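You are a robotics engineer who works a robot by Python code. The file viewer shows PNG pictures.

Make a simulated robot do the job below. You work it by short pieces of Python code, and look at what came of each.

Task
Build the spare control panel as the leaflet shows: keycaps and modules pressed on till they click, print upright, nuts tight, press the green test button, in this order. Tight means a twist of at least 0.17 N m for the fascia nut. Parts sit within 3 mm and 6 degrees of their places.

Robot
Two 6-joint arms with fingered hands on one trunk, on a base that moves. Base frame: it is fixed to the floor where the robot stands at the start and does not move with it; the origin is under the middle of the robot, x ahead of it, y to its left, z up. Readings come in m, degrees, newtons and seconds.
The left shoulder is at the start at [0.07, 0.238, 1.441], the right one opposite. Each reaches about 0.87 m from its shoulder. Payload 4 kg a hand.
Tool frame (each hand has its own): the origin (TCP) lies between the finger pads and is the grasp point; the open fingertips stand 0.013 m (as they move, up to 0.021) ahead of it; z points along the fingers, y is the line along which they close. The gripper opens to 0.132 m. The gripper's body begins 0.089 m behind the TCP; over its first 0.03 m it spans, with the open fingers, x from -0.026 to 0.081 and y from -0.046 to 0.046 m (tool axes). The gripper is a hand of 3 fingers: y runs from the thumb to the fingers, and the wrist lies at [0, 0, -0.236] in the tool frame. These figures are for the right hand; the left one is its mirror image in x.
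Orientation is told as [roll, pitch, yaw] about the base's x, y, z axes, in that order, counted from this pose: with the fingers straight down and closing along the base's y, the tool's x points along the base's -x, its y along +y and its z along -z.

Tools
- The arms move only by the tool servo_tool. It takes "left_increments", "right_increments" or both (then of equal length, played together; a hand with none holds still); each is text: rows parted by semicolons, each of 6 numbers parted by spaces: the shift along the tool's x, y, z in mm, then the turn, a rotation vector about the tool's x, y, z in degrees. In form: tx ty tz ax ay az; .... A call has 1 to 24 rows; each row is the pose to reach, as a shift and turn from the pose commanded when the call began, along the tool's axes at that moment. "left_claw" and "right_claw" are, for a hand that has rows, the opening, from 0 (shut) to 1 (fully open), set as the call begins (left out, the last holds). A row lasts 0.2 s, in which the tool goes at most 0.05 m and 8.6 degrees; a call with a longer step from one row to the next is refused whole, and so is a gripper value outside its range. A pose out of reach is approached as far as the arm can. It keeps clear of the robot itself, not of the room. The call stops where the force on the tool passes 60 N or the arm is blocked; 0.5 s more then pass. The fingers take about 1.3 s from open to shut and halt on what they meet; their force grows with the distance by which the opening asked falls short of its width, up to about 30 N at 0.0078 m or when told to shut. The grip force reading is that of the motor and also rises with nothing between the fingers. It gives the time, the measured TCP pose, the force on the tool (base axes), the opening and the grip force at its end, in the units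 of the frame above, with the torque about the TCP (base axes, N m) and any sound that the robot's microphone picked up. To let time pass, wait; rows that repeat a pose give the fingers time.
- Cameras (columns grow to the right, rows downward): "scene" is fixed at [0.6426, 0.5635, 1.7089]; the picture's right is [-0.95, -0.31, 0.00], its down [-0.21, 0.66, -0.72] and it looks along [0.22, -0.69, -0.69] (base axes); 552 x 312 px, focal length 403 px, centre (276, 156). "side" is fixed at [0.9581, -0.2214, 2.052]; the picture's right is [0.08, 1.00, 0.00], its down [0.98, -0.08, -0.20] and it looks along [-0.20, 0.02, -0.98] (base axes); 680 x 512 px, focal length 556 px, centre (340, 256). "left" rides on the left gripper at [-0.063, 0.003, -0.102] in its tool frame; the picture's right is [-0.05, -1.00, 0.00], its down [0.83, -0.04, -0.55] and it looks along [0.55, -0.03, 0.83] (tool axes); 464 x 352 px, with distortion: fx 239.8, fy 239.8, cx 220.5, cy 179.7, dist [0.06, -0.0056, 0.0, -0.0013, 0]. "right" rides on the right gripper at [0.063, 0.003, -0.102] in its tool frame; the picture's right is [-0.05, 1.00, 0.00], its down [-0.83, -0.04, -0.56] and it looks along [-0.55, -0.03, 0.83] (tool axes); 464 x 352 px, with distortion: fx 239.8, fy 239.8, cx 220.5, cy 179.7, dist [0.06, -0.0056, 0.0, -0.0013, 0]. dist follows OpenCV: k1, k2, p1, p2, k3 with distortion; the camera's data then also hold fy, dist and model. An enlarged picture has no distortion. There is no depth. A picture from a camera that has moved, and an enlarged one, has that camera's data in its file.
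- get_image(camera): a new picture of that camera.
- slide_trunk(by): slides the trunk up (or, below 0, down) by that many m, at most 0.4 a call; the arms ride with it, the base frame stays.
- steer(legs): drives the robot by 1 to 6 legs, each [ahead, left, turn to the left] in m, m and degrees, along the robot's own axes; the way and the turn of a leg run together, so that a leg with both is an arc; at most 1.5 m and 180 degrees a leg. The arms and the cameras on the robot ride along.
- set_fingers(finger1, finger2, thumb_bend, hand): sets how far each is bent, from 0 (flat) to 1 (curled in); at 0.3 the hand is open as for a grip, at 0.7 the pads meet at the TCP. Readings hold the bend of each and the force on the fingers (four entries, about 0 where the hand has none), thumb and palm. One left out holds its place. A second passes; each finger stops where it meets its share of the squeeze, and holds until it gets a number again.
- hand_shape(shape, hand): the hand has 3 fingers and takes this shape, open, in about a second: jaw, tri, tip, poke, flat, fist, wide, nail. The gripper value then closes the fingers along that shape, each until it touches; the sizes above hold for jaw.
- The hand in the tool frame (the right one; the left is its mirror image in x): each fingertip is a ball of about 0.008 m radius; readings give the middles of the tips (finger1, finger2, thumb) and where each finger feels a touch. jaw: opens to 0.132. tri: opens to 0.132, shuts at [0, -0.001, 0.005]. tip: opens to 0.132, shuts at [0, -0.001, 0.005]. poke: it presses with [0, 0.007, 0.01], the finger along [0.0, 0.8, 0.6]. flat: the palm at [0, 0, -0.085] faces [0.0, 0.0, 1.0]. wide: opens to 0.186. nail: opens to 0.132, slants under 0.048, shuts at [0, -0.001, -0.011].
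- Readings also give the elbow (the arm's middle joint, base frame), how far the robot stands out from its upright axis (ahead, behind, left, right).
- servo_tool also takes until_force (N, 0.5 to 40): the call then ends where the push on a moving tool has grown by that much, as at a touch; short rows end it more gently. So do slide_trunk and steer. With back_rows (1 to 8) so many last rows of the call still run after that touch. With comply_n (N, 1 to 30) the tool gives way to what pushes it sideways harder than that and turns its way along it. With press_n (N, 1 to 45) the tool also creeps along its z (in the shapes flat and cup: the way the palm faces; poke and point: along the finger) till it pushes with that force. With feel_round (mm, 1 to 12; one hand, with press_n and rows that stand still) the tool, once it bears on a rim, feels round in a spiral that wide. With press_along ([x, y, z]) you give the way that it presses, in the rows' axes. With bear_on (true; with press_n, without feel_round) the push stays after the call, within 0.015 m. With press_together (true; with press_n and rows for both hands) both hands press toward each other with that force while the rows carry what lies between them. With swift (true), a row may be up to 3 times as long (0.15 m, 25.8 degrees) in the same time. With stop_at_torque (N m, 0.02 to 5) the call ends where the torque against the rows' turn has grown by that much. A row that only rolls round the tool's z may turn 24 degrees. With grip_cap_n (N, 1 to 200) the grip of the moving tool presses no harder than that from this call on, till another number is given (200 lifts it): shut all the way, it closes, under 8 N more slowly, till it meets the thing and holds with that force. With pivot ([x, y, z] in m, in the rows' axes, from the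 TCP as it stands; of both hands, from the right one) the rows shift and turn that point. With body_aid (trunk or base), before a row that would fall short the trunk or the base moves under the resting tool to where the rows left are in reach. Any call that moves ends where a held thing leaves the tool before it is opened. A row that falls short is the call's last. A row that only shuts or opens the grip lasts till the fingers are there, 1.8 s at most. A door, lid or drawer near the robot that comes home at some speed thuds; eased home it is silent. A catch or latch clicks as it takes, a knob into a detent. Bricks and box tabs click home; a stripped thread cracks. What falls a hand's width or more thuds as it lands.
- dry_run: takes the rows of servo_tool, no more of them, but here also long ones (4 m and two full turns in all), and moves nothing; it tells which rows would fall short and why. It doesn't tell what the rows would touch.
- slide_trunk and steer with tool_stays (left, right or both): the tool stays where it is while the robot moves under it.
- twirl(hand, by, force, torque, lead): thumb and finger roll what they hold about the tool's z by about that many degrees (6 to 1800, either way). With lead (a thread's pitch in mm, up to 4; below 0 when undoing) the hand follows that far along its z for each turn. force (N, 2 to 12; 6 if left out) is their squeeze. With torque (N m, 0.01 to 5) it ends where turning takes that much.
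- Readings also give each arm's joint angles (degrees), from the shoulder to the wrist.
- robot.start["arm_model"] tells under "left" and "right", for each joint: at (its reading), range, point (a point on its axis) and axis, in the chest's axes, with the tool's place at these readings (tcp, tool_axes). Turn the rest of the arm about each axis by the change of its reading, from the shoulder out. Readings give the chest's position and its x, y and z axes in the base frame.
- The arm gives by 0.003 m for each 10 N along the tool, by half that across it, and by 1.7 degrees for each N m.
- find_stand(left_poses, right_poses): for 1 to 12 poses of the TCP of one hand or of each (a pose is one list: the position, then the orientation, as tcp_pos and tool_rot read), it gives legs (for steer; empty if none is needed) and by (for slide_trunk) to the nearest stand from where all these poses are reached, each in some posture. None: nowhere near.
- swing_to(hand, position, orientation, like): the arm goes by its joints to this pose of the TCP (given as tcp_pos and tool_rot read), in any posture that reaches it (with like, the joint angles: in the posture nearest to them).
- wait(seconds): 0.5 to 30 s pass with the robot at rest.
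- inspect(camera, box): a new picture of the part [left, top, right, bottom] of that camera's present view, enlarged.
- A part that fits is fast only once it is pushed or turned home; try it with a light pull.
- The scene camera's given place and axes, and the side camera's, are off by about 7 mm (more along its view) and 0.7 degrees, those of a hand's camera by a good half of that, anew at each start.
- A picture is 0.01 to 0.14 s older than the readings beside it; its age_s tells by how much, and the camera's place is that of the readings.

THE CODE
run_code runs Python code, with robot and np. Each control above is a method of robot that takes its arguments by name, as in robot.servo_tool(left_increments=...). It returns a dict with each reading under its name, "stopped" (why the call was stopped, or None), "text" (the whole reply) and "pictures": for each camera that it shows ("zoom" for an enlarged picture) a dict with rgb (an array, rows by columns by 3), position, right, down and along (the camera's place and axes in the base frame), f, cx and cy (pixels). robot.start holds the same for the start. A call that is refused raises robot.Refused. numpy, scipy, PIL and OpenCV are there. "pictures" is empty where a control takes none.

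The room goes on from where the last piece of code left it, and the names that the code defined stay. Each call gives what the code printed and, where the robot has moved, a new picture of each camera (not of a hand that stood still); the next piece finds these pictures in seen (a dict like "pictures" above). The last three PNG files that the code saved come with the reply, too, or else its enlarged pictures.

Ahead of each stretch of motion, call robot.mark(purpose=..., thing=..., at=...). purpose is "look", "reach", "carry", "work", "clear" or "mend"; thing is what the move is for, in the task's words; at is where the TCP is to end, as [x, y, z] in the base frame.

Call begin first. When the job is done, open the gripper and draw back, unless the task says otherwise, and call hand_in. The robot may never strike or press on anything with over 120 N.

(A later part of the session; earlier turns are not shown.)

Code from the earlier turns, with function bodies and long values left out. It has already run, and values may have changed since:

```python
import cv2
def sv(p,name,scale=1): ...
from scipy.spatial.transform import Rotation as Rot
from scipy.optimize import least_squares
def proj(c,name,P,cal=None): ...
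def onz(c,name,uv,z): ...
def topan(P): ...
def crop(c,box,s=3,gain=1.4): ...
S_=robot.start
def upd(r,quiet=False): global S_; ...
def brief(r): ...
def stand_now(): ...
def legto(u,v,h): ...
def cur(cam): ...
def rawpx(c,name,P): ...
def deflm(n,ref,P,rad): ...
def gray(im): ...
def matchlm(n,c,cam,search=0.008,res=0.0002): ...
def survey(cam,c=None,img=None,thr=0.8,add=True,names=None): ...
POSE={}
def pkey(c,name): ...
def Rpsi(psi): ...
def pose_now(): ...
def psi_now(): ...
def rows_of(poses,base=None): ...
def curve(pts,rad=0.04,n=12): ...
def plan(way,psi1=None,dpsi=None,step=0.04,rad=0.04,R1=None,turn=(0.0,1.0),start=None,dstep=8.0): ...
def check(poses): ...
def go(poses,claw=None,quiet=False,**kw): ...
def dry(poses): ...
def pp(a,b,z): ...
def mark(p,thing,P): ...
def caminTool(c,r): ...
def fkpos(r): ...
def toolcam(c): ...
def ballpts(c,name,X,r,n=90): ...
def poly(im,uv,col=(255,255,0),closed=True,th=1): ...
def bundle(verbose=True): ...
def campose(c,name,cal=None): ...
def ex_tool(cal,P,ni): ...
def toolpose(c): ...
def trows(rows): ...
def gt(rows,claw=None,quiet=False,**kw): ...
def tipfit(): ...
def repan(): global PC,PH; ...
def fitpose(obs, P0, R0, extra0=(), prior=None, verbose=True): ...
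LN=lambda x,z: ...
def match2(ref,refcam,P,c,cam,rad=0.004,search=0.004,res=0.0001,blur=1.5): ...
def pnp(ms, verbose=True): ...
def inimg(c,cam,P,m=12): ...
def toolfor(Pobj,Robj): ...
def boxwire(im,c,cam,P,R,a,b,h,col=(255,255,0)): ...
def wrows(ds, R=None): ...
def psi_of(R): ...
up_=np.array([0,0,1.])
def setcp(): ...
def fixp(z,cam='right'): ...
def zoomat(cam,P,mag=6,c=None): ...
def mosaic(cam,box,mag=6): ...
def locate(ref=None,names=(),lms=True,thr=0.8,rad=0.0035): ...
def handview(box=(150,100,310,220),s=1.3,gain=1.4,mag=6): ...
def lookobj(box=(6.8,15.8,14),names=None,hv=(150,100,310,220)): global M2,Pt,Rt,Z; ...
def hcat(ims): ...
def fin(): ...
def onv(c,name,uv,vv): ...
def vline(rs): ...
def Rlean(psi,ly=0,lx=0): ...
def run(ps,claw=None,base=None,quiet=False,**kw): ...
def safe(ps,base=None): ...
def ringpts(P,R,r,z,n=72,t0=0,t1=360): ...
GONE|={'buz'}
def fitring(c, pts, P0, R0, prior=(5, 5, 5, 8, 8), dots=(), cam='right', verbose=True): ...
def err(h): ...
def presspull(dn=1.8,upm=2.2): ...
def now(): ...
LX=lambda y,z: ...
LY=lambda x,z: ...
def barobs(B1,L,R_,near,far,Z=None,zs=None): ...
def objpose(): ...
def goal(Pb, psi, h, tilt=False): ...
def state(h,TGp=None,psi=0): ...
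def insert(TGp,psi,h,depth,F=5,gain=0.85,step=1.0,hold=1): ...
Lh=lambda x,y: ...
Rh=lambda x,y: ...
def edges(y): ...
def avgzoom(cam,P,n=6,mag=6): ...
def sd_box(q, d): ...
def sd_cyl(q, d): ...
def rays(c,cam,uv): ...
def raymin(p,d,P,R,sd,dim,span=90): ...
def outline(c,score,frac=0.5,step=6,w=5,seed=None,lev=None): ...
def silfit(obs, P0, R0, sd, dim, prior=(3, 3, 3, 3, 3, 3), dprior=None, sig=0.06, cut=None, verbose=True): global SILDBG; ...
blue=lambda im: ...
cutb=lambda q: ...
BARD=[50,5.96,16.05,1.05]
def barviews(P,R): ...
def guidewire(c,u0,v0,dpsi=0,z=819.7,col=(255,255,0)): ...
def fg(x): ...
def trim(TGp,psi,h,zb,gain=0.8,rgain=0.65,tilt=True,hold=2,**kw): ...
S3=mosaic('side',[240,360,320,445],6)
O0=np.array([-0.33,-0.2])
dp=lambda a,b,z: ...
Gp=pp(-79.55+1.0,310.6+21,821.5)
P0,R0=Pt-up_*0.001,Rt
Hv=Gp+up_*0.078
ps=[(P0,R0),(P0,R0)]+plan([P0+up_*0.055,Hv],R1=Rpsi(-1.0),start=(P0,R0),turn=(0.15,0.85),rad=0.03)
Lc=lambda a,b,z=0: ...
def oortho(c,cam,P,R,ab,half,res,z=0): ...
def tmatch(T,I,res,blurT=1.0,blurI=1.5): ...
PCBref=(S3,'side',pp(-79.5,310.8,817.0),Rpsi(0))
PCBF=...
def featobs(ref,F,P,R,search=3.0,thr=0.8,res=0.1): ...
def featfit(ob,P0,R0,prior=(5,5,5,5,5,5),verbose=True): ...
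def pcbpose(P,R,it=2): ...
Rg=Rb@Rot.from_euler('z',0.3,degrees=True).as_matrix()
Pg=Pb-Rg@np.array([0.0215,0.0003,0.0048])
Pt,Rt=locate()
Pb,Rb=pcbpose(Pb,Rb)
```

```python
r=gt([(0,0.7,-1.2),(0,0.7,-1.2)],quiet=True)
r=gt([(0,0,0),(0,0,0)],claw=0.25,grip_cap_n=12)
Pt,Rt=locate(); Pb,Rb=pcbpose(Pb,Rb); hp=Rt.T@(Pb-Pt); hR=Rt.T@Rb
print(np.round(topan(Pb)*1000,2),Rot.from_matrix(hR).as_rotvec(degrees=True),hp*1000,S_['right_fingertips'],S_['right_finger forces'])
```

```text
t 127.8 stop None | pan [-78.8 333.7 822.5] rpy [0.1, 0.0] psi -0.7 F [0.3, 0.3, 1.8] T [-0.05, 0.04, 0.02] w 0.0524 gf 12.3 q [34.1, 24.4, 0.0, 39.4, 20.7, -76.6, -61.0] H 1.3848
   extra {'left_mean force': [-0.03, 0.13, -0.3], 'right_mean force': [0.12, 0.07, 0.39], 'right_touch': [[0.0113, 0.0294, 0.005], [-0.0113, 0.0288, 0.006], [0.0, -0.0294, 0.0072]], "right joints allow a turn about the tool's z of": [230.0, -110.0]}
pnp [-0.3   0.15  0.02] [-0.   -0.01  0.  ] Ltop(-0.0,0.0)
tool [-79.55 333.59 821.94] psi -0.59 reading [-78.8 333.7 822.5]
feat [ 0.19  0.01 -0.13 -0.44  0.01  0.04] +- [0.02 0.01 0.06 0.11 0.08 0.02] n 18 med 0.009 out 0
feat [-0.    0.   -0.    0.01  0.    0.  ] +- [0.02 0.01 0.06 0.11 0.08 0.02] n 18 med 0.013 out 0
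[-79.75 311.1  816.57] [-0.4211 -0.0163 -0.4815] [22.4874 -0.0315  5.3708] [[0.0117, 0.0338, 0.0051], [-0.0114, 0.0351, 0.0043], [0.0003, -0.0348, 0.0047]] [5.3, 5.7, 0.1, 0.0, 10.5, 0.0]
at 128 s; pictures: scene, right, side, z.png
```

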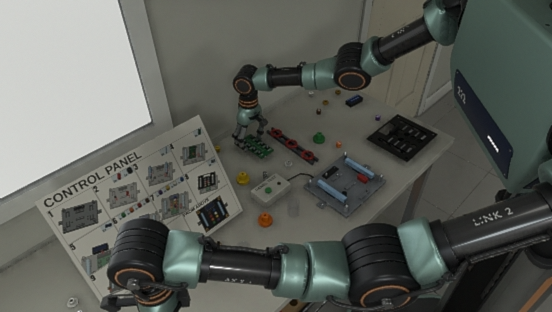

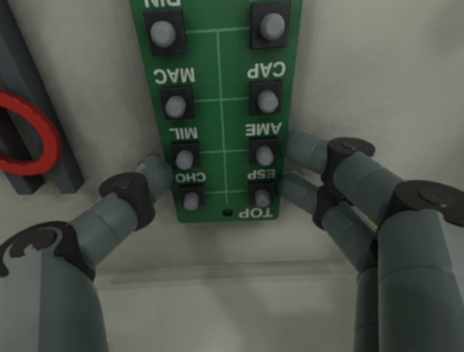

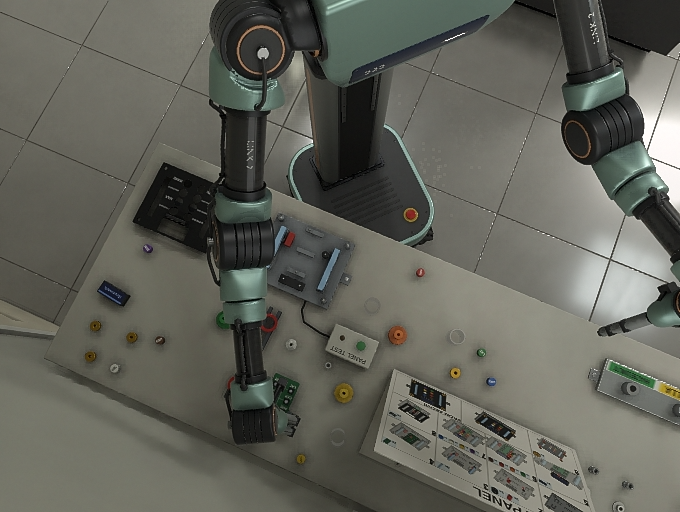

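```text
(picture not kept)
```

```python
GONE|={'Ltop'}
mark('carry','circuit board',dp(0,4.5,840))
r=upd(robot.slide_trunk(by=0.05))
Pt,Rt=locate(); Pb,Rb=pcbpose(*objpose()); hp=Rt.T@(Pb-Pt); hR=Rt.T@Rb
print(np.round(topan(Pb)*1000,2),Rot.from_matrix(hR).as_rotvec(degrees=True),hp*1000,S_['right_fingertips'],S_['right_finger forces'])
```

```text
t 128.9 stop the held thing left the tool; the commanded pose is now the measured one | pan [-77.9 333.7 845.7] rpy [0.1, 0.1] psi -0.7 F [0.0, 0.0, -0.5] T [0.0, 0.04, -0.01] w 0.028 gf 11.8 q [33.8, 24.5, 0.0, 40.3, 20.9, -77.2, -60.8] H 1.4067
no landmarks
tool [-79.62 333.05 843.65] psi -0.57 reading [-77.9 333.7 845.7]
Traceback (most recent call last):
  File "code111", line 5, in <module>
    Pt,Rt=locate(); Pb,Rb=pcbpose(*objpose()); hp=Rt.T@(Pb-Pt); hR=Rt.T@Rb
                          ~~~~~~~^^^^^^^^^^^^
  File "code108", line 33, in pcbpose
    for k in range(it): P,R=featfit(featobs(PCBref,PCBF,P,R,search=3.0 if k==0 else 1.0),P,R)
                            ~~~~~~~^^^^^^^^^^^^^^^^^^^^^^^^^^^^^^^^^^^^^^^^^^^^^^^^^^^^^^^^^^
  File "code108", line 29, in featfit
    s=least_squares(f,np.zeros(6),loss='cauchy',f_scale=8); s=least_squares(f,s.x,loss='cauchy',f_scale=2); e=np.linalg.norm(s.fun[:-6].reshape(-1,2),axis=1)*0.05
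  File "code108", line 28, in f
    P,R=mk(x); return np.r_[np.concatenate([(proj(z,'right',P+R@m)-uv)/z['f']*np.linalg.norm(P+R@m-z['position'])*1000/0.05 for z,m,uv in ob]),x/PR]
                            ~~~~~~~~~~~~~~^^^^^^^^^^^^^^^^^^^^^^^^^^^^^^^^^^^^^^^^^^^^^^^^^^^^^^^^^^^^^^^^^^^^^^^^^^^^^^^^^^^^^^^^^^^^^^^^^^^^
ValueError: need at least one array to concatenate
at 129 s; pictures: scene, right, left, side, z.png
```

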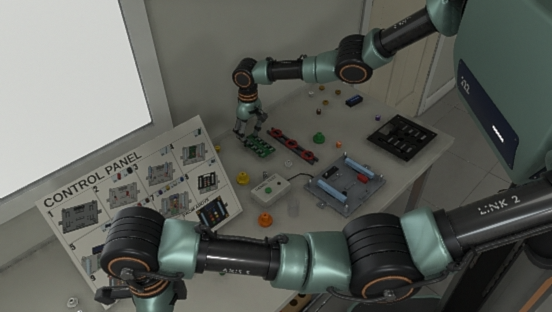

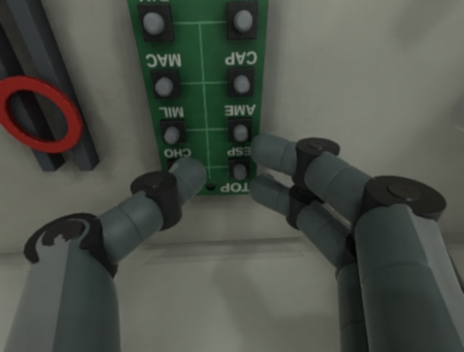

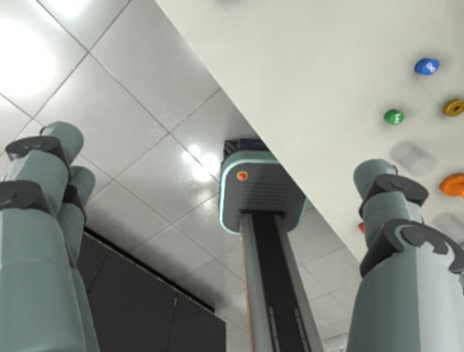

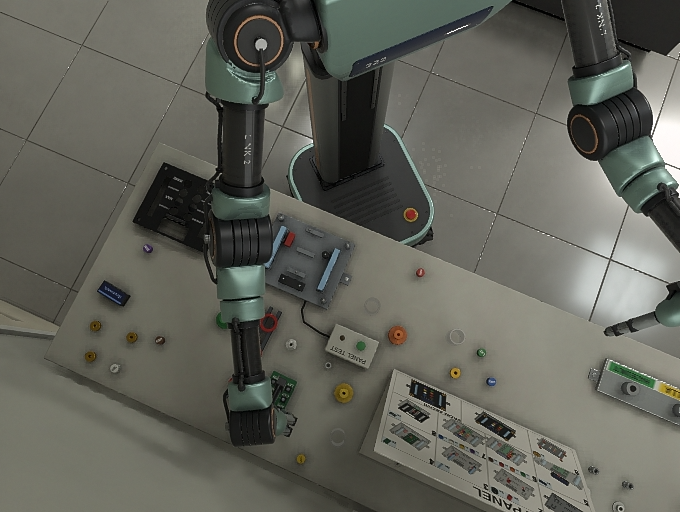

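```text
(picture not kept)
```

```python
Pb,Rb=pp(-71,310.8,816.5),Rpsi(0)
Pb,Rb=featfit(featobs(PCBref,PCBF,Pb,Rb,search=6.0,thr=0.85),Pb,Rb); Pb,Rb=pcbpose(Pb,Rb)
print(np.round(topan(Pb)*1000,2),Rot.from_matrix(Rpsi(0).T@Rb).as_rotvec(degrees=True),Rt.T@(Pb-Pt)*1000)
zc=zoomat('scene',pp(-75,310,815)); sv(crop(zc,(100,20,450,300),3,1.6),'b.png'); fin()
```

```text
feat [ 2.38  0.19  1.33 -0.11 -0.01  1.73] +- [0.02 0.01 0.08 0.15 0.1  0.03] n 18 med 0.026 out 0
feat [-0.    0.01  0.03  0.04 -0.06  0.01] +- [0.02 0.01 0.07 0.13 0.09 0.02] n 18 med 0.018 out 0
feat [-0.  0.  0.  0. -0.  0.] +- [0.02 0.01 0.07 0.13 0.09 0.02] n 18 med 0.017 out 0
[-71.2  308.43 815.14] [-0.0691 -0.0719  1.7426] [24.5139 -8.7192 28.5098]
at 129 s; pictures: b.png, z.png
```

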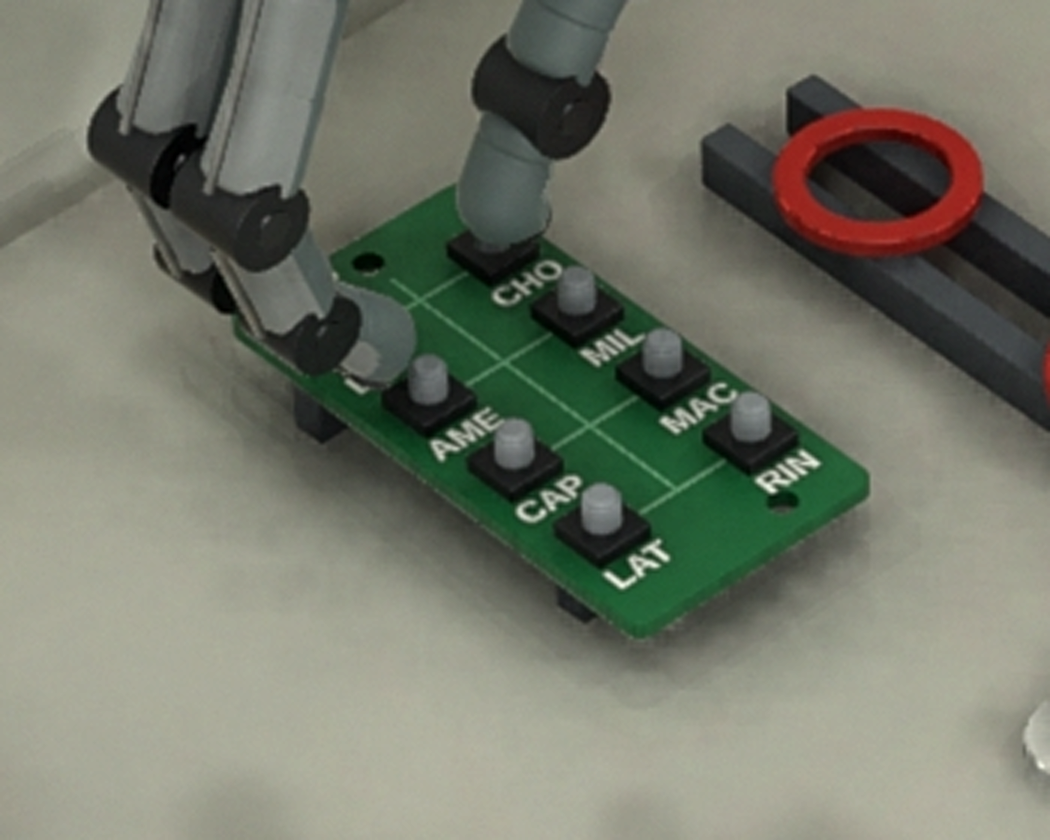

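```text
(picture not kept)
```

```python
cz=crop(zc,(100,20,450,300),3,1.6)
for nm,uv,z in [('far bottom corner',(322,443),801.3),('far bottom left',(295,425),801.3),('far bottom right',(344,430),801.3),('near bottom corner',(580,624),801.3),('near bottom left',(556,607),801.3),('near right',(597,613),801.3),('pcb corner NL bottom',(640,640),812.5)]:
    print(nm,np.round(topan(onz(cz,'scene',uv,z/1000))*1000,1))
im=cz['rgb'].copy(); boxwire(im,cz,'scene',Pb+up_*0.0013,Rb,58,29,4); sv(im,'b.png')
c=setcp(); M=mosaic('right',[220,0,320,200],5); sv(crop(M,(0,0,500,1000),1,2.2),'a.png')
zs=zoomat('side',pp(-85,295,812)); sv(crop(zs,(140,60,560,460),2,2.0),'c.png')
```

```text
far bottom corner [-98.5 341.5 801.3]
far bottom left [-98.8 348.8 801.3]
far bottom right [-93.3 341.3 801.3]
near bottom corner [-97.9 271.9 801.3]
near bottom left [-98.  278.3 801.3]
near right [-93.8 271.9 801.3]
pcb corner NL bottom [-100.9  252.5  812.5]
at 129 s; pictures: b.png, a.png, c.png
```

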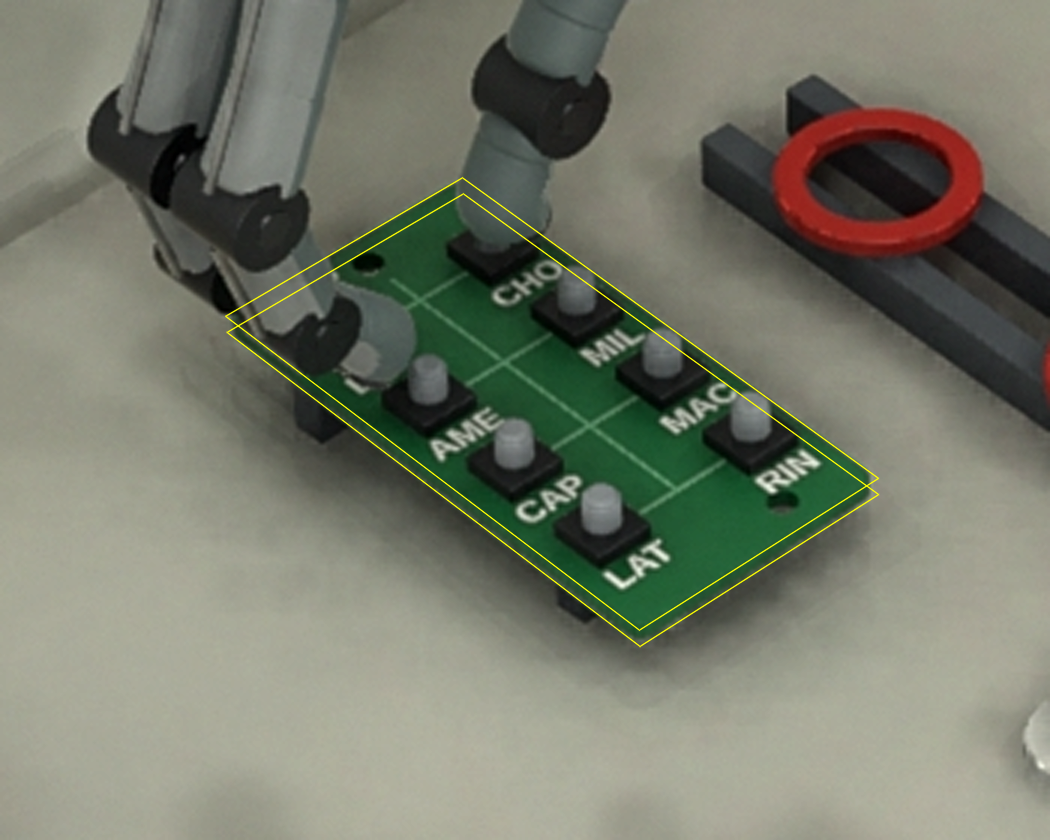

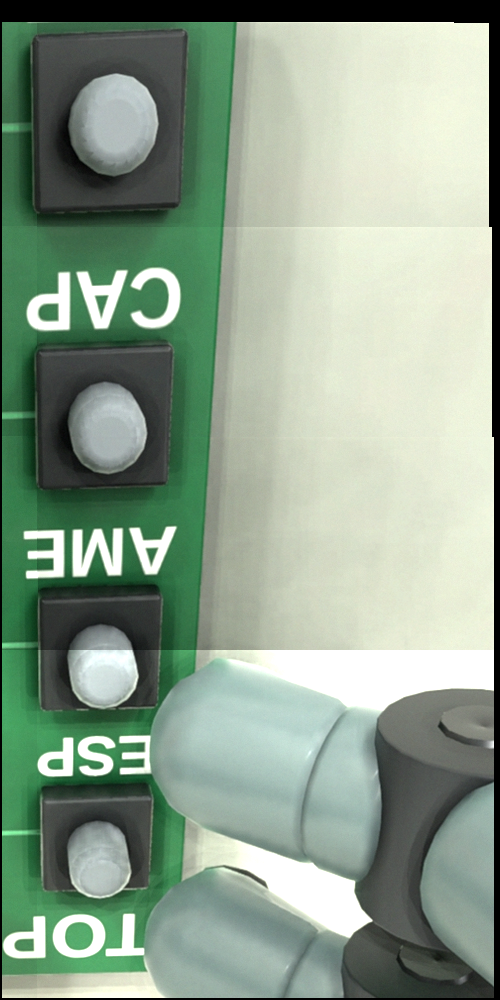

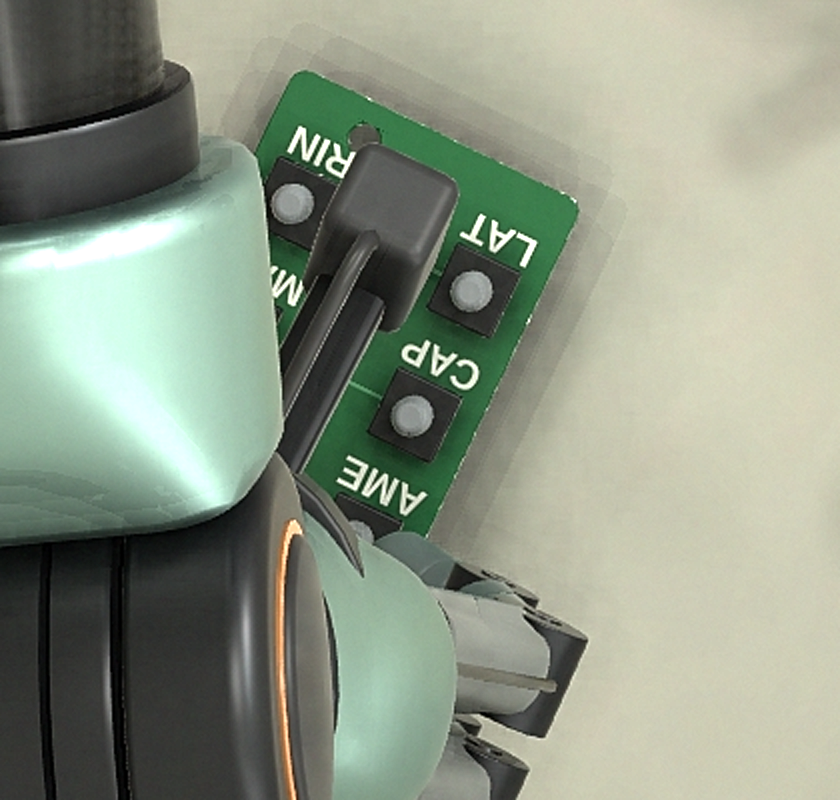

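```python
z=zoomat('right',Pb+Rb@Lc(0,51),mag=6); uv=proj(z,'right',Pb+Rb@Lc(0,51)); cc=crop(z,(uv[0]-45,uv[1]-45,uv[0]+45,uv[1]+45),8,4.0)
a=cc['rgb'].copy()
for zz,col in ((0,(255,255,0)),(3,(255,0,0)),(4,(0,255,255))): poly(a,proj(cc,'right',ringpts(Pb+Rb@Lc(0,51),Rb,3.05,zz)),col)
uv=proj(zc,'scene',Pb+Rb@Lc(-29,-58)); c2=crop(zc,(uv[0]-45,uv[1]-55,uv[0]+75,uv[1]+25),8,2.2)
sv(hcat([cc['rgb'],a]),'a.png'); sv(c2,'b.png'); fin()
print(np.linalg.norm(proj(c2,'scene',Pb+Rb@Lc(-29,-58))-proj(c2,'scene',Pb+Rb@Lc(-29,-58,-1))),proj(c2,'scene',Pb+Rb@Lc(-29,-58))-proj(c2,'scene',Pb+Rb@Lc(-29,-58,-1)))
```

```text
10.828214676831013 [ -0.4351 -10.8195]
at 129 s; pictures: a.png, b.png, z.png
```

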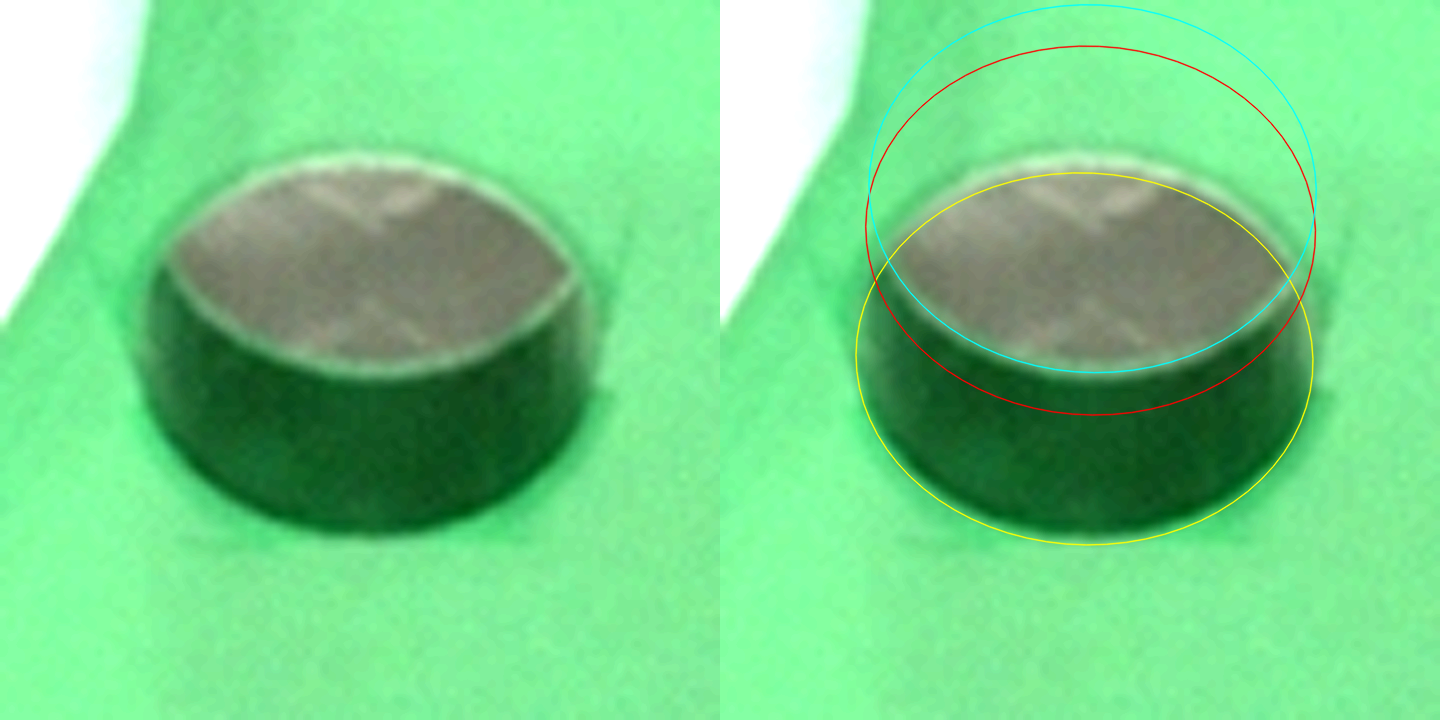

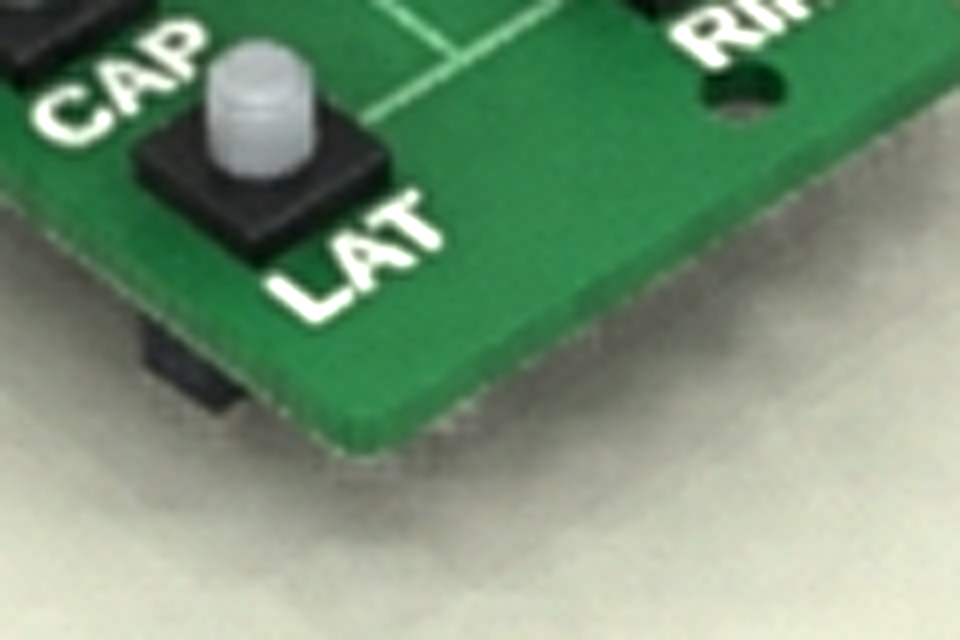

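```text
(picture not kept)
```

```python
Rg=Rb@Rot.from_euler('z',0.3,degrees=True).as_matrix(); Pg=Pb-Rg@np.array([0.018,0.0,0.0030])
mark('mend','circuit board',Pg)
Ph=Pg.copy(); Ph[2]=Pt[2]
ps=[(Pt+(Ph-Pt)*0.4,Rg),(Pt+(Ph-Pt)*0.8,Rg),(Ph,Rg)]+plan([Pg+up_*0.002],R1=Rg,start=(Ph,Rg),step=0.008)+[(Pg,Rg),(Pg,Rg)]
if safe(ps):
    r=run(ps[:3],claw=0.53,quiet=True); print(r['right_grip_width'])
    r=run(ps[3:],base=ps[2],until_force=5)
    Pt,Rt=locate(); Pb,Rb=pcbpose(Pb,Rb); print(np.round(topan(Pb)*1000,2),Rot.from_matrix(Rt.T@Rb).as_rotvec(degrees=True),Rt.T@(Pb-Pt)*1000)
```

```text
rows 9 ik err 0.0002 qmin [ 31.  24.   0.  32.  20. -78. -61.] qmax [ 35.  25.   0.  43.  22. -71. -59.] qend [ 35.  24.   0.  32.  20. -71. -61.]
0.0688
t 131.5 stop None | pan [-68.  327.1 820.2] rpy [0.1, 0.2] psi -1.8 F [-0.2, 0.6, 0.7] T [-0.03, -0.01, 0.0] w 0.0693 gf 0.1 q [33.9, 24.0, 0.0, 35.0, 21.0, -72.4, -61.1] H 1.4077
   extra {"right joints allow a turn about the tool's z of": [230.0, -110.0]}
no landmarks
tool [-70.07 325.89 819.87] psi -1.85 reading [-68.  327.1 820.2]
feat [ 0.11  0.36 -1.33 -0.04  0.05  0.03] +- [0.02 0.01 0.04 0.1  0.06 0.02] n 22 med 0.016 out 1
feat [ 0.   -0.   -0.01  0.05  0.01  0.  ] +- [0.02 0.01 0.04 0.1  0.06 0.02] n 22 med 0.021 out 1
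[-71.55 308.33 816.48] [ 0.0983 -0.3021 -0.074 ] [17.5862  0.9085  3.4799]
at 132 s; pictures: scene, right, side, z.png
```

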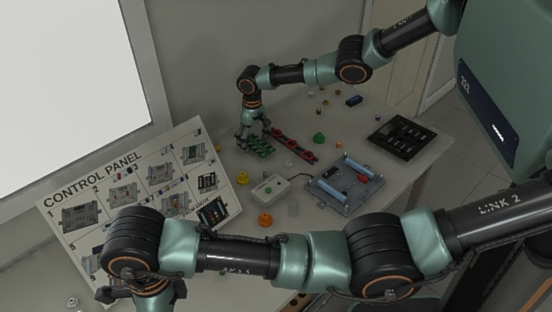

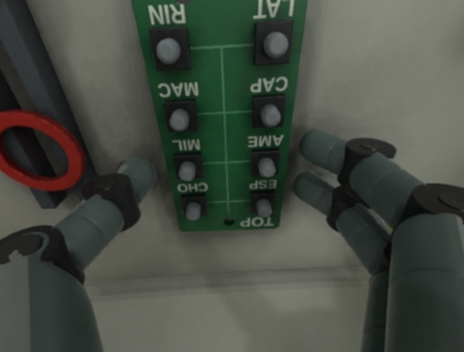

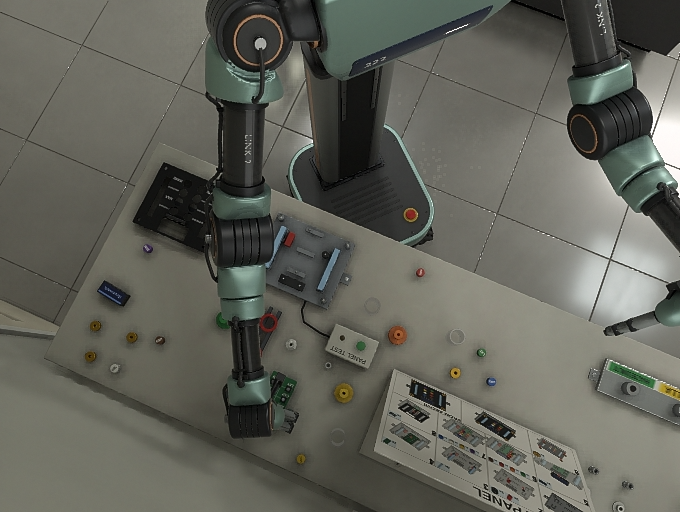

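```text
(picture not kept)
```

```python
r=gt([(0,0.6,0.8),(0,0.6,0.8)],quiet=True)
r=gt([(0,0,0),(0,0,0)],claw=0.36,grip_cap_n=9)
Pt,Rt=locate(); Pb,Rb=pcbpose(Pb,Rb); hp=Rt.T@(Pb-Pt); hR=Rt.T@Rb
print(np.round(topan(Pb)*1000,2),Rot.from_matrix(hR).as_rotvec(degrees=True),hp*1000,S_['right_fingertips'],S_['right_finger forces'])
```

```text
t 133.4 stop None | pan [-68.4 326.8 820.3] rpy [0.1, 0.2] psi -1.8 F [0.0, 0.2, -0.8] T [0.02, -0.01, -0.02] w 0.0531 gf 8.6 q [33.9, 24.0, 0.0, 34.8, 21.0, -72.2, -61.1] H 1.4077
   extra {'left_mean force': [0.23, 0.08, -0.29], 'right_mean force': [0.05, -0.04, -0.07], 'right_touch': [[0.0117, 0.0293, 0.0045], [-0.0124, 0.029, 0.0058], [0.0008, -0.0296, 0.0034]], "right joints allow a turn about the tool's z of": [230.0, -110.0]}
no landmarks
tool [-70.74 325.47 819.44] psi -2.01 reading [-68.4 326.8 820.3]
feat [ 0.72  0.36 -0.33  0.13 -0.08  0.27] +- [0.02 0.01 0.04 0.1  0.06 0.02] n 21 med 0.017 out 1
feat [-0.   -0.    0.01  0.02 -0.01  0.  ] +- [0.02 0.01 0.04 0.1  0.06 0.02] n 21 med 0.017 out 1
[-71.93 307.63 816.8 ] [ 0.2353 -0.2327  0.0448] [17.8659  0.5583  2.6838] [[0.0122, 0.0347, 0.0055], [-0.0116, 0.0357, 0.0052], [0.0001, -0.0347, 0.004]] [4.2, 4.3, 0.0, 0.0, 8.3, 0.1]
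at 133 s; pictures: scene, right, side, z.png
```

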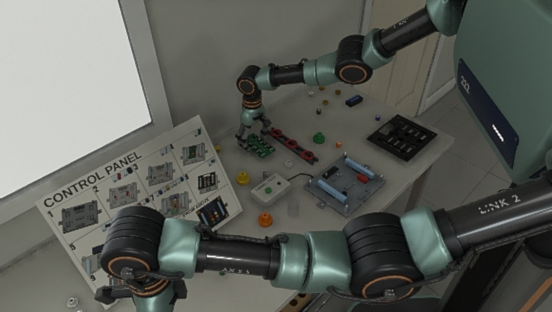

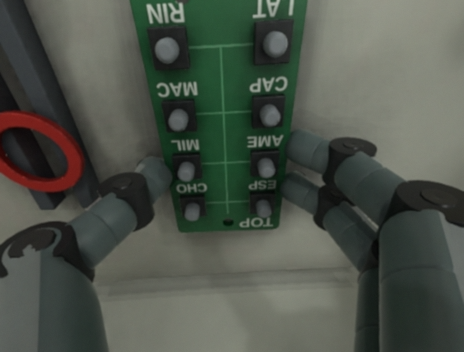

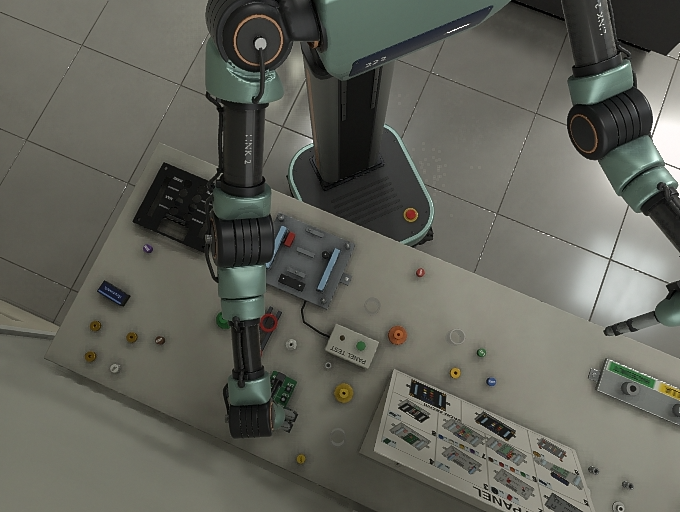

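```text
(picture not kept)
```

```python
mark('carry','circuit board',dp(0,0,836))
r=upd(robot.slide_trunk(by=0.03))
Pt,Rt=locate(); Pb,Rb=pcbpose(*objpose()); hp=Rt.T@(Pb-Pt); hR=Rt.T@Rb
print(np.round(topan(Pb)*1000,2),Rot.from_matrix(hR).as_rotvec(degrees=True),hp*1000,S_['right_fingertips'],S_['right_finger forces'])
```

```text
t 134.5 stop None | pan [-69.6 326.1 849.4] rpy [0.1, 0.2] psi -1.8 F [-0.6, 0.7, -0.9] T [-0.03, 0.01, 0.0] w 0.0531 gf 9.4 q [33.8, 24.0, 0.0, 35.3, 21.0, -72.5, -61.0] H 1.4357
   extra {'right_touch': [[0.0108, 0.0293, 0.0048], [-0.0122, 0.0298, 0.0052], [-0.0007, -0.0284, 0.0041]]}
no landmarks
tool [-71.68 326.04 848.75] psi -1.84 reading [-69.6 326.1 849.4]
feat [ 0.01 -0.13  0.31  0.11 -0.81 -0.06] +- [0.02 0.01 0.04 0.1  0.06 0.02] n 21 med 0.021 out 1
feat [-0.    0.    0.01  0.    0.   -0.  ] +- [0.01 0.01 0.04 0.1  0.06 0.02] n 21 med 0.017 out 0
[-72.69 308.18 845.78] [ 0.3486 -1.0408 -0.0136] [17.8752  0.4306  3.0121] [[0.0122, 0.0347, 0.0055], [-0.0116, 0.0357, 0.0052], [0.0001, -0.0347, 0.004]] [4.4, 4.4, 0.0, 0.1, 8.7, 0.0]
at 134 s; pictures: scene, right, left, side, z.png
```

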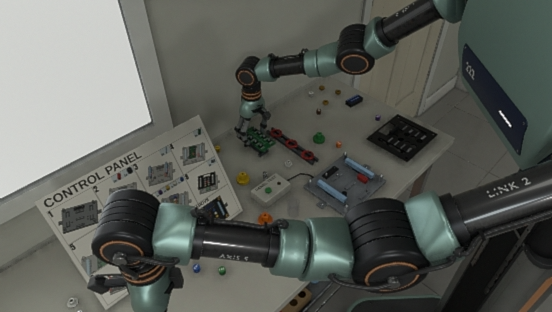

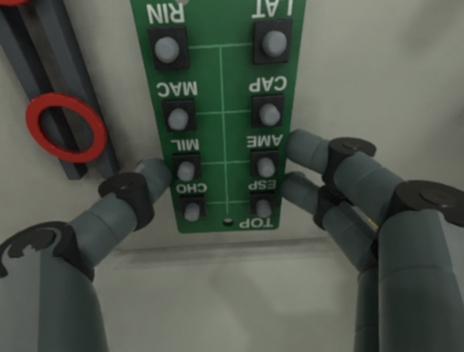

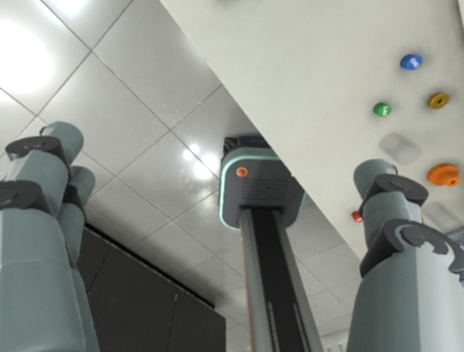

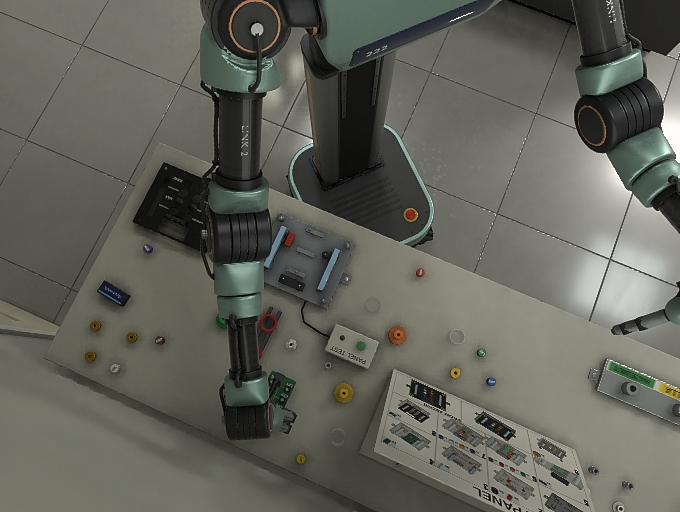

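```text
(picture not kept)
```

```python
TGp=np.array([0,-18])+O0
Pg,Rg=goal(pp(TGp[0],TGp[1],834),0,4,tilt=True)
ps=plan([Pt+up_*0.022+(Pg-Pt)*0.12,pp(-3,12,872),Pg+up_*0.012,Pg+up_*0.003],R1=Rg,dpsi=psi_of(Rg)-psi_of(Rt),start=(Pt,Rt),rad=0.025,step=0.03)+[(Pg,Rg),(Pg,Rg)]
print([tuple(int(x) for x in np.round(topan(p[0])*1000)) for p in ps])
if safe(ps):
    r=run(ps)
    Pt,Rt=locate(); Pb,Rb=pcbpose(*objpose()); hp=Rt.T@(Pb-Pt); hR=Rt.T@Rb
    print(Rot.from_matrix(hR).as_rotvec(degrees=True),hp*1000); state(4,TGp,0)
    M=mosaic('right',[20,0,440,270],4); sv(M,'a.png'); fin()
```

```text
[(-69, 313, 856), (-63, 287, 867), (-57, 258, 870), (-50, 229, 870), (-44, 200, 870), (-38, 171, 871), (-32, 142, 871), (-25, 114, 871), (-19, 85, 871), (-13, 56, 872), (-6, 27, 871), (-1, 3, 858), (0, 0, 844), (0, 0, 841), (0, 0, 841)]
rows 15 ik err 0.0000 qmin [-27.  12.   0.  43.  12. -89. -59.] qmax [ 30.  26.   0. 114.  26. -76. -35.] qend [-27.  12.   0. 111.  12. -83. -38.]
t 138.3 stop None | pan [  0.9  -0.2 841.1] rpy [0.4, 0.5] psi -0.4 F [0.3, 0.8, -0.3] T [0.0, 0.01, 0.0] w 0.0531 gf 8.8 q [-28.0, 12.5, 0.0, 111.4, 11.7, -82.8, -37.5] H 1.4361
   extra {'right_touch': [[0.0122, 0.0288, 0.0048], [-0.0115, 0.0289, 0.0049], [0.0001, -0.0294, 0.0039]], "right joints allow a turn about the tool's z of": [210.0, -130.0]}
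no landmarks
tool [ -0.59  -0.06 840.04] psi -0.46 reading [  0.9  -0.2 841.1]
feat [-0.14  0.    0.24  0.03 -0.15 -0.  ] +- [0.02 0.01 0.04 0.1  0.06 0.02] n 22 med 0.025 out 1
feat [ 0.  0.  0.  0. -0.  0.] +- [0.02 0.01 0.04 0.11 0.06 0.02] n 22 med 0.026 out 1
[ 0.3791 -1.1883 -0.0158] [17.7322  0.4324  3.2449]
bottom [ -1.19 -17.77 832.96] rot [-0.03 -0.7   0.44] off [-0.86  0.43]
at 138 s; pictures: scene, right, side, a.png, z.png
```

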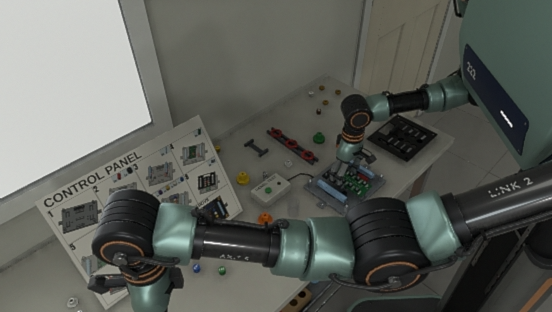

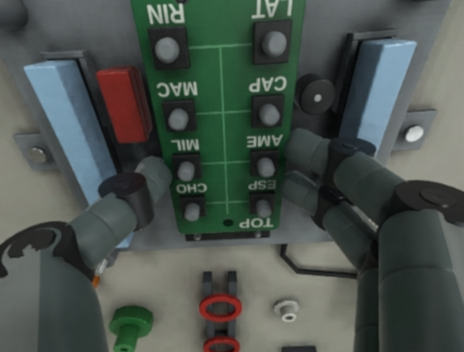

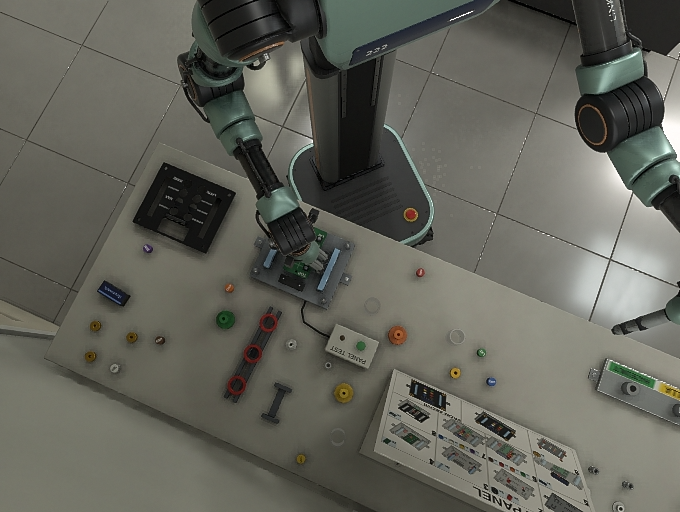

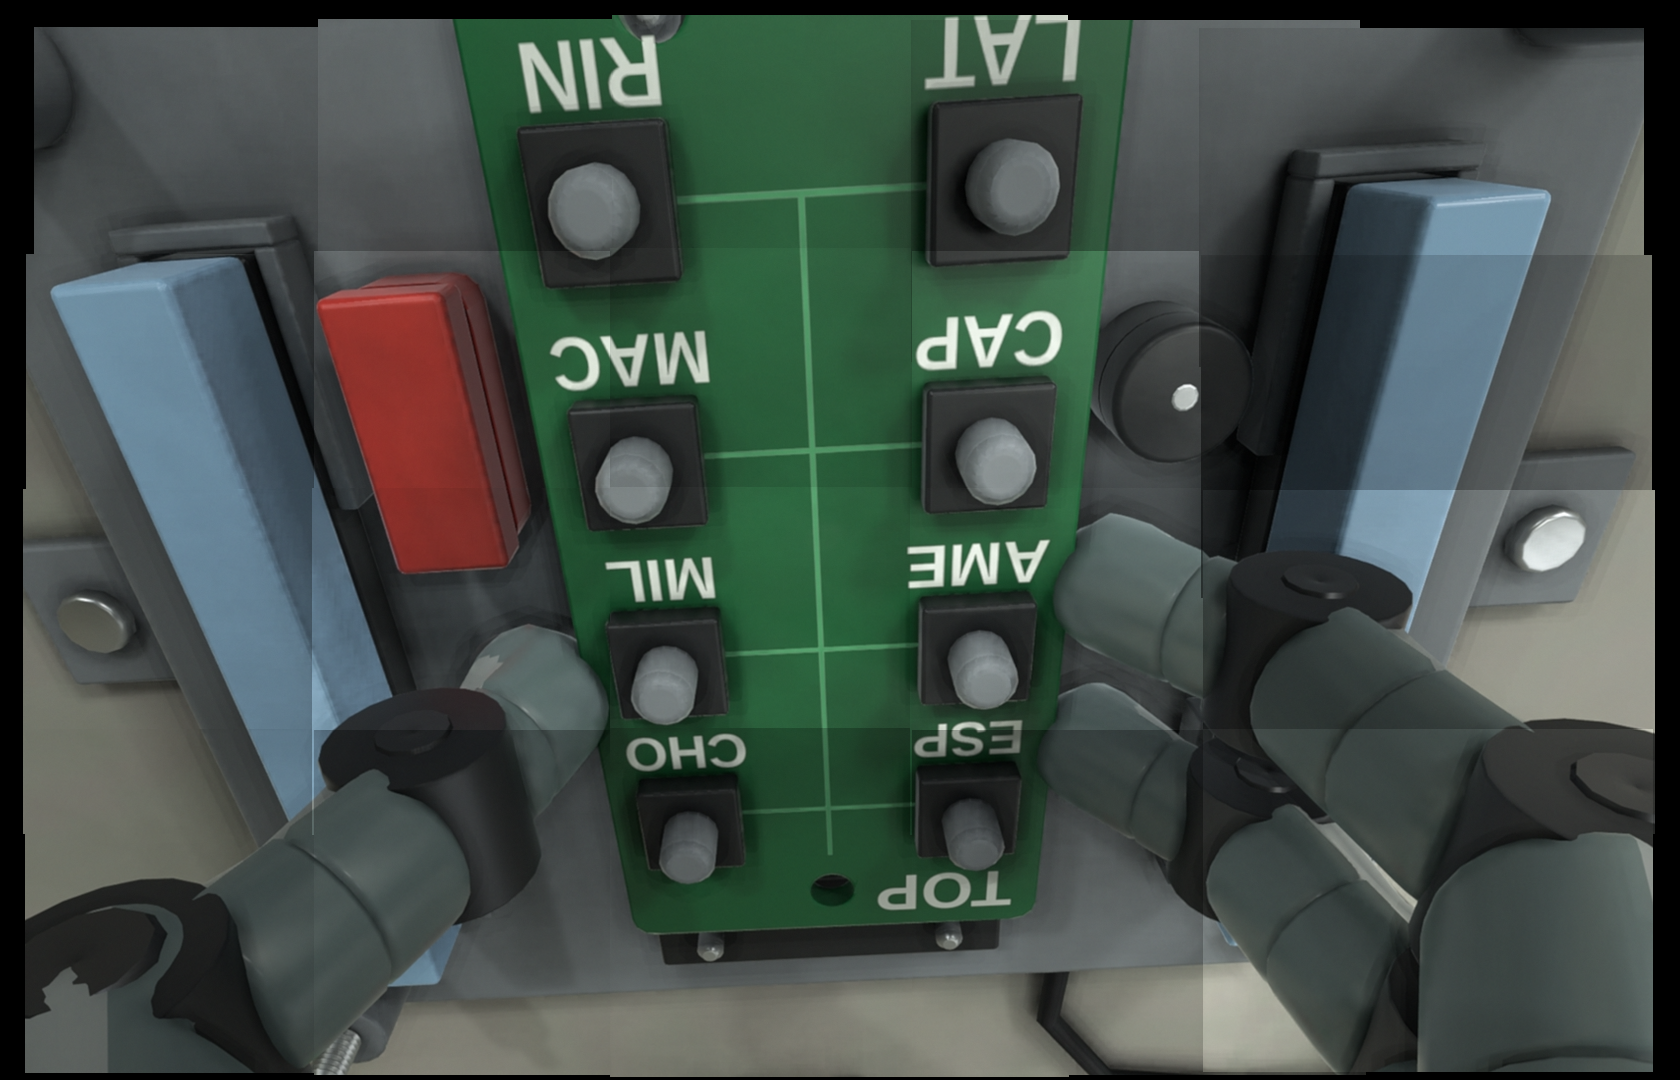

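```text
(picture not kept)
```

```python
def barloc(verbose=True,extra=()):
    c=setcp(); key=pkey(c,'right'); ob=[]
    for sg in (1,-1):
        Pc=dp(66*sg,0,837)
        for vv in (-42,-20,10,42):
            X=dp(66*sg,vv,832); z=zoomat('right',X,c=c,mag=5)
            if z is None or not inimg(z,'right',X): continue
            sd_=proj(z,'right',dp(66*sg,vv,836))
            if not inimg(z,'right',dp(66*sg,vv,836),3) or blue(z['rgb'].astype(float))[int(sd_[1]),int(sd_[0])]<22: continue
            uv=outline(z,lambda im:100*(im[...,2]-im[...,0])/(im.sum(-1)/3+25),step=8,seed=sd_)
            if len(uv): ob.append((z,uv,Pc))
    def f(x):
        POSE[key]=x*1e-3; r=[]
        for z,uv,Pc in ob: r.append(raymin(*rays(z,'right',uv),Pc,Rpsi(0),sd_box,np.array(BARD))[0]/0.1)
        for z,X,uv,s,_ in extra: r.append((proj(z,'right',X)-uv)/z['f']*np.linalg.norm(X-z['position'])*1000/s)
        return np.r_[np.concatenate(r),x/np.r_[[1.0]*3,[np.radians(.12)*1e3]*3]]
    x=np.zeros(6)
    for fs in (8,1.5):
        s=least_squares(f,x,loss='cauchy',f_scale=fs,jac=lambda y:np.stack([(f(y+e*1e-2)-f(y-e*1e-2))/2e-2 for e in np.eye(6)],1)); x=s.x
    e=f(x)[:-6]*0.1; fin()
    P,R=toolpose(c)
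    if verbose: print('barloc',np.round(x[:3],2),np.round(np.degrees(x[3:]/1e3),2),'n',len(e),'med %.3f out %d'%(np.median(np.abs(e)),(np.abs(e)>.3).sum()),'tool',np.round(topan(P)*1000,2),'psi %.2f'%psi_of(R))
    return P,R
Pt,Rt=barloc(); state(4,TGp,0)
ims=[]
for X,zz in [(dp(20,58,824.6),0),(dp(-20,58,824.6),0),(dp(-44,-30,827),0),(dp(12,-69,827),0)]:
    z=zoomat('right',X,mag=6) or zoomat('right',X+dp(0,5,0)-dp(0,0,0),mag=6); uv=proj(z,'right',X); cc=crop(z,(max(0,uv[0]-65),max(0,uv[1]-65),uv[0]+65,uv[1]+65),3,2.0)
    q=proj(cc,'right',X); cv2.drawMarker(cc['rgb'],(int(q[0]),int(q[1])),(255,0,0),cv2.MARKER_CROSS,9,1); poly(cc['rgb'],proj(cc,'right',ringpts(X,Rpsi(0),2.5,2.0)),(255,255,0)); ims.append(cc['rgb'])
sv(hcat(ims),'a.png'); fin()
```

```text
barloc [ 0.47 -0.08 -0.55] [-0.14 -0.01 -0.08] n 414 med 0.068 out 97 tool [ -1.03  -0.16 840.62] psi -0.39
bottom [ -1.61 -17.85 833.49] rot [ 0.03 -0.84  0.38] off [-1.28  0.35]
at 138 s; pictures: a.png, z.png
```

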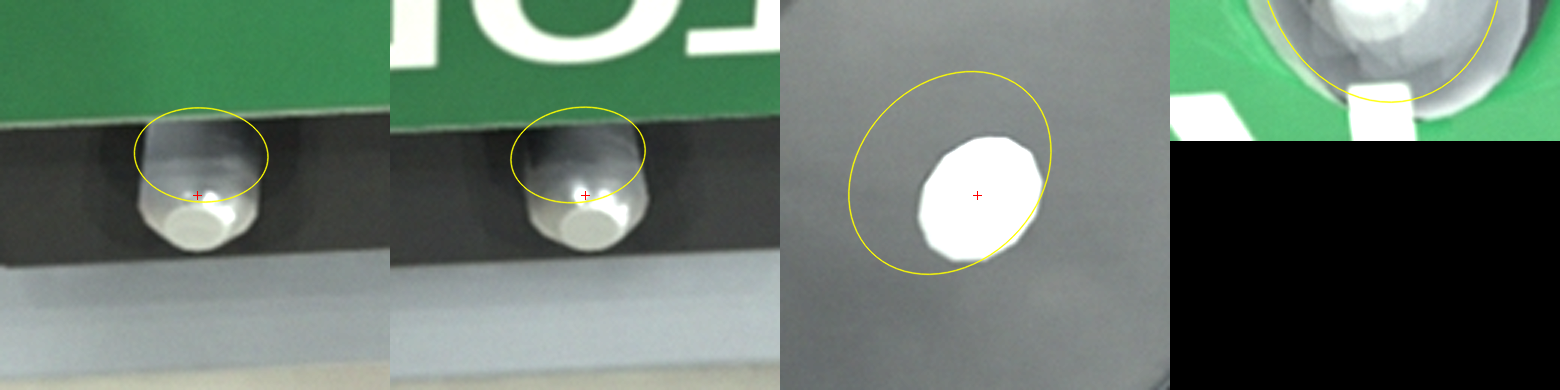

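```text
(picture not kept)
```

```python
r=trim(TGp,0,4,829.8,gain=0.85,until_force=3)
Pt,Rt=barloc(); Pb,Rb=pcbpose(*objpose()); hp=Rt.T@(Pb-Pt); hR=Rt.T@Rb; state(4,TGp,0)
def holes():
    Po,Ro=objpose(); e=[(topan(Po+Ro@Lc(a,b,-4))*1000-np.r_[TGp+[a,b],0]) for a,b in [(0,51),(12,-51)]]; print('holes',np.round(e,2)); return max(np.linalg.norm(x[:2]) for x in e)
e=holes()
X=dp(12,-69,827); z=zoomat('right',dp(12,-64,830),mag=6); z2=zoomat('right',dp(0,33,830),mag=6); sv(hcat([crop(z,(0,0,464,352),1.5,1.6)['rgb'],crop(z2,(0,0,464,352),1.5,1.8)['rgb']]),'a.png'); fin()
```

```text
t 139.1 stop None | pan [  3.    0.2 836.8] rpy [0.3, 1.2] psi 0.1 F [0.0, 0.8, -0.2] T [-0.01, -0.01, 0.03] w 0.0531 gf 9.6 q [-27.7, 12.8, 0.0, 110.5, 12.6, -82.8, -38.2] H 1.4361
   extra {'left_mean force': [-0.09, 0.05, 0.2], 'right_mean force': [-0.08, 0.02, -0.46], 'right_touch': [[0.0129, 0.0294, 0.0056], [-0.0114, 0.0288, 0.0051], [0.0002, -0.029, 0.0037]], "right joints allow a turn about the tool's z of": [210.0, -130.0]}
barloc [0.14 0.23 0.31] [-0.12 -0.13 -0.02] n 414 med 0.061 out 100 tool [  0.31  -0.91 837.32] psi 0.14
feat [-0.   -0.    0.01 -0.   -0.01 -0.  ] +- [0.02 0.01 0.04 0.11 0.06 0.02] n 22 med 0.027 out 1
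feat [-0.  0.  0.  0. -0.  0.] +- [0.02 0.01 0.04 0.11 0.06 0.02] n 22 med 0.027 out 1
bottom [ -0.07 -18.7  830.42] rot [ 0.25 -0.06 -0.16] off [ 0.26 -0.5 ]
holes [[  0.12  -0.5  830.47]
 [  0.4   -0.46 830.43]]
at 139 s; pictures: scene, right, side, a.png, z.png
```

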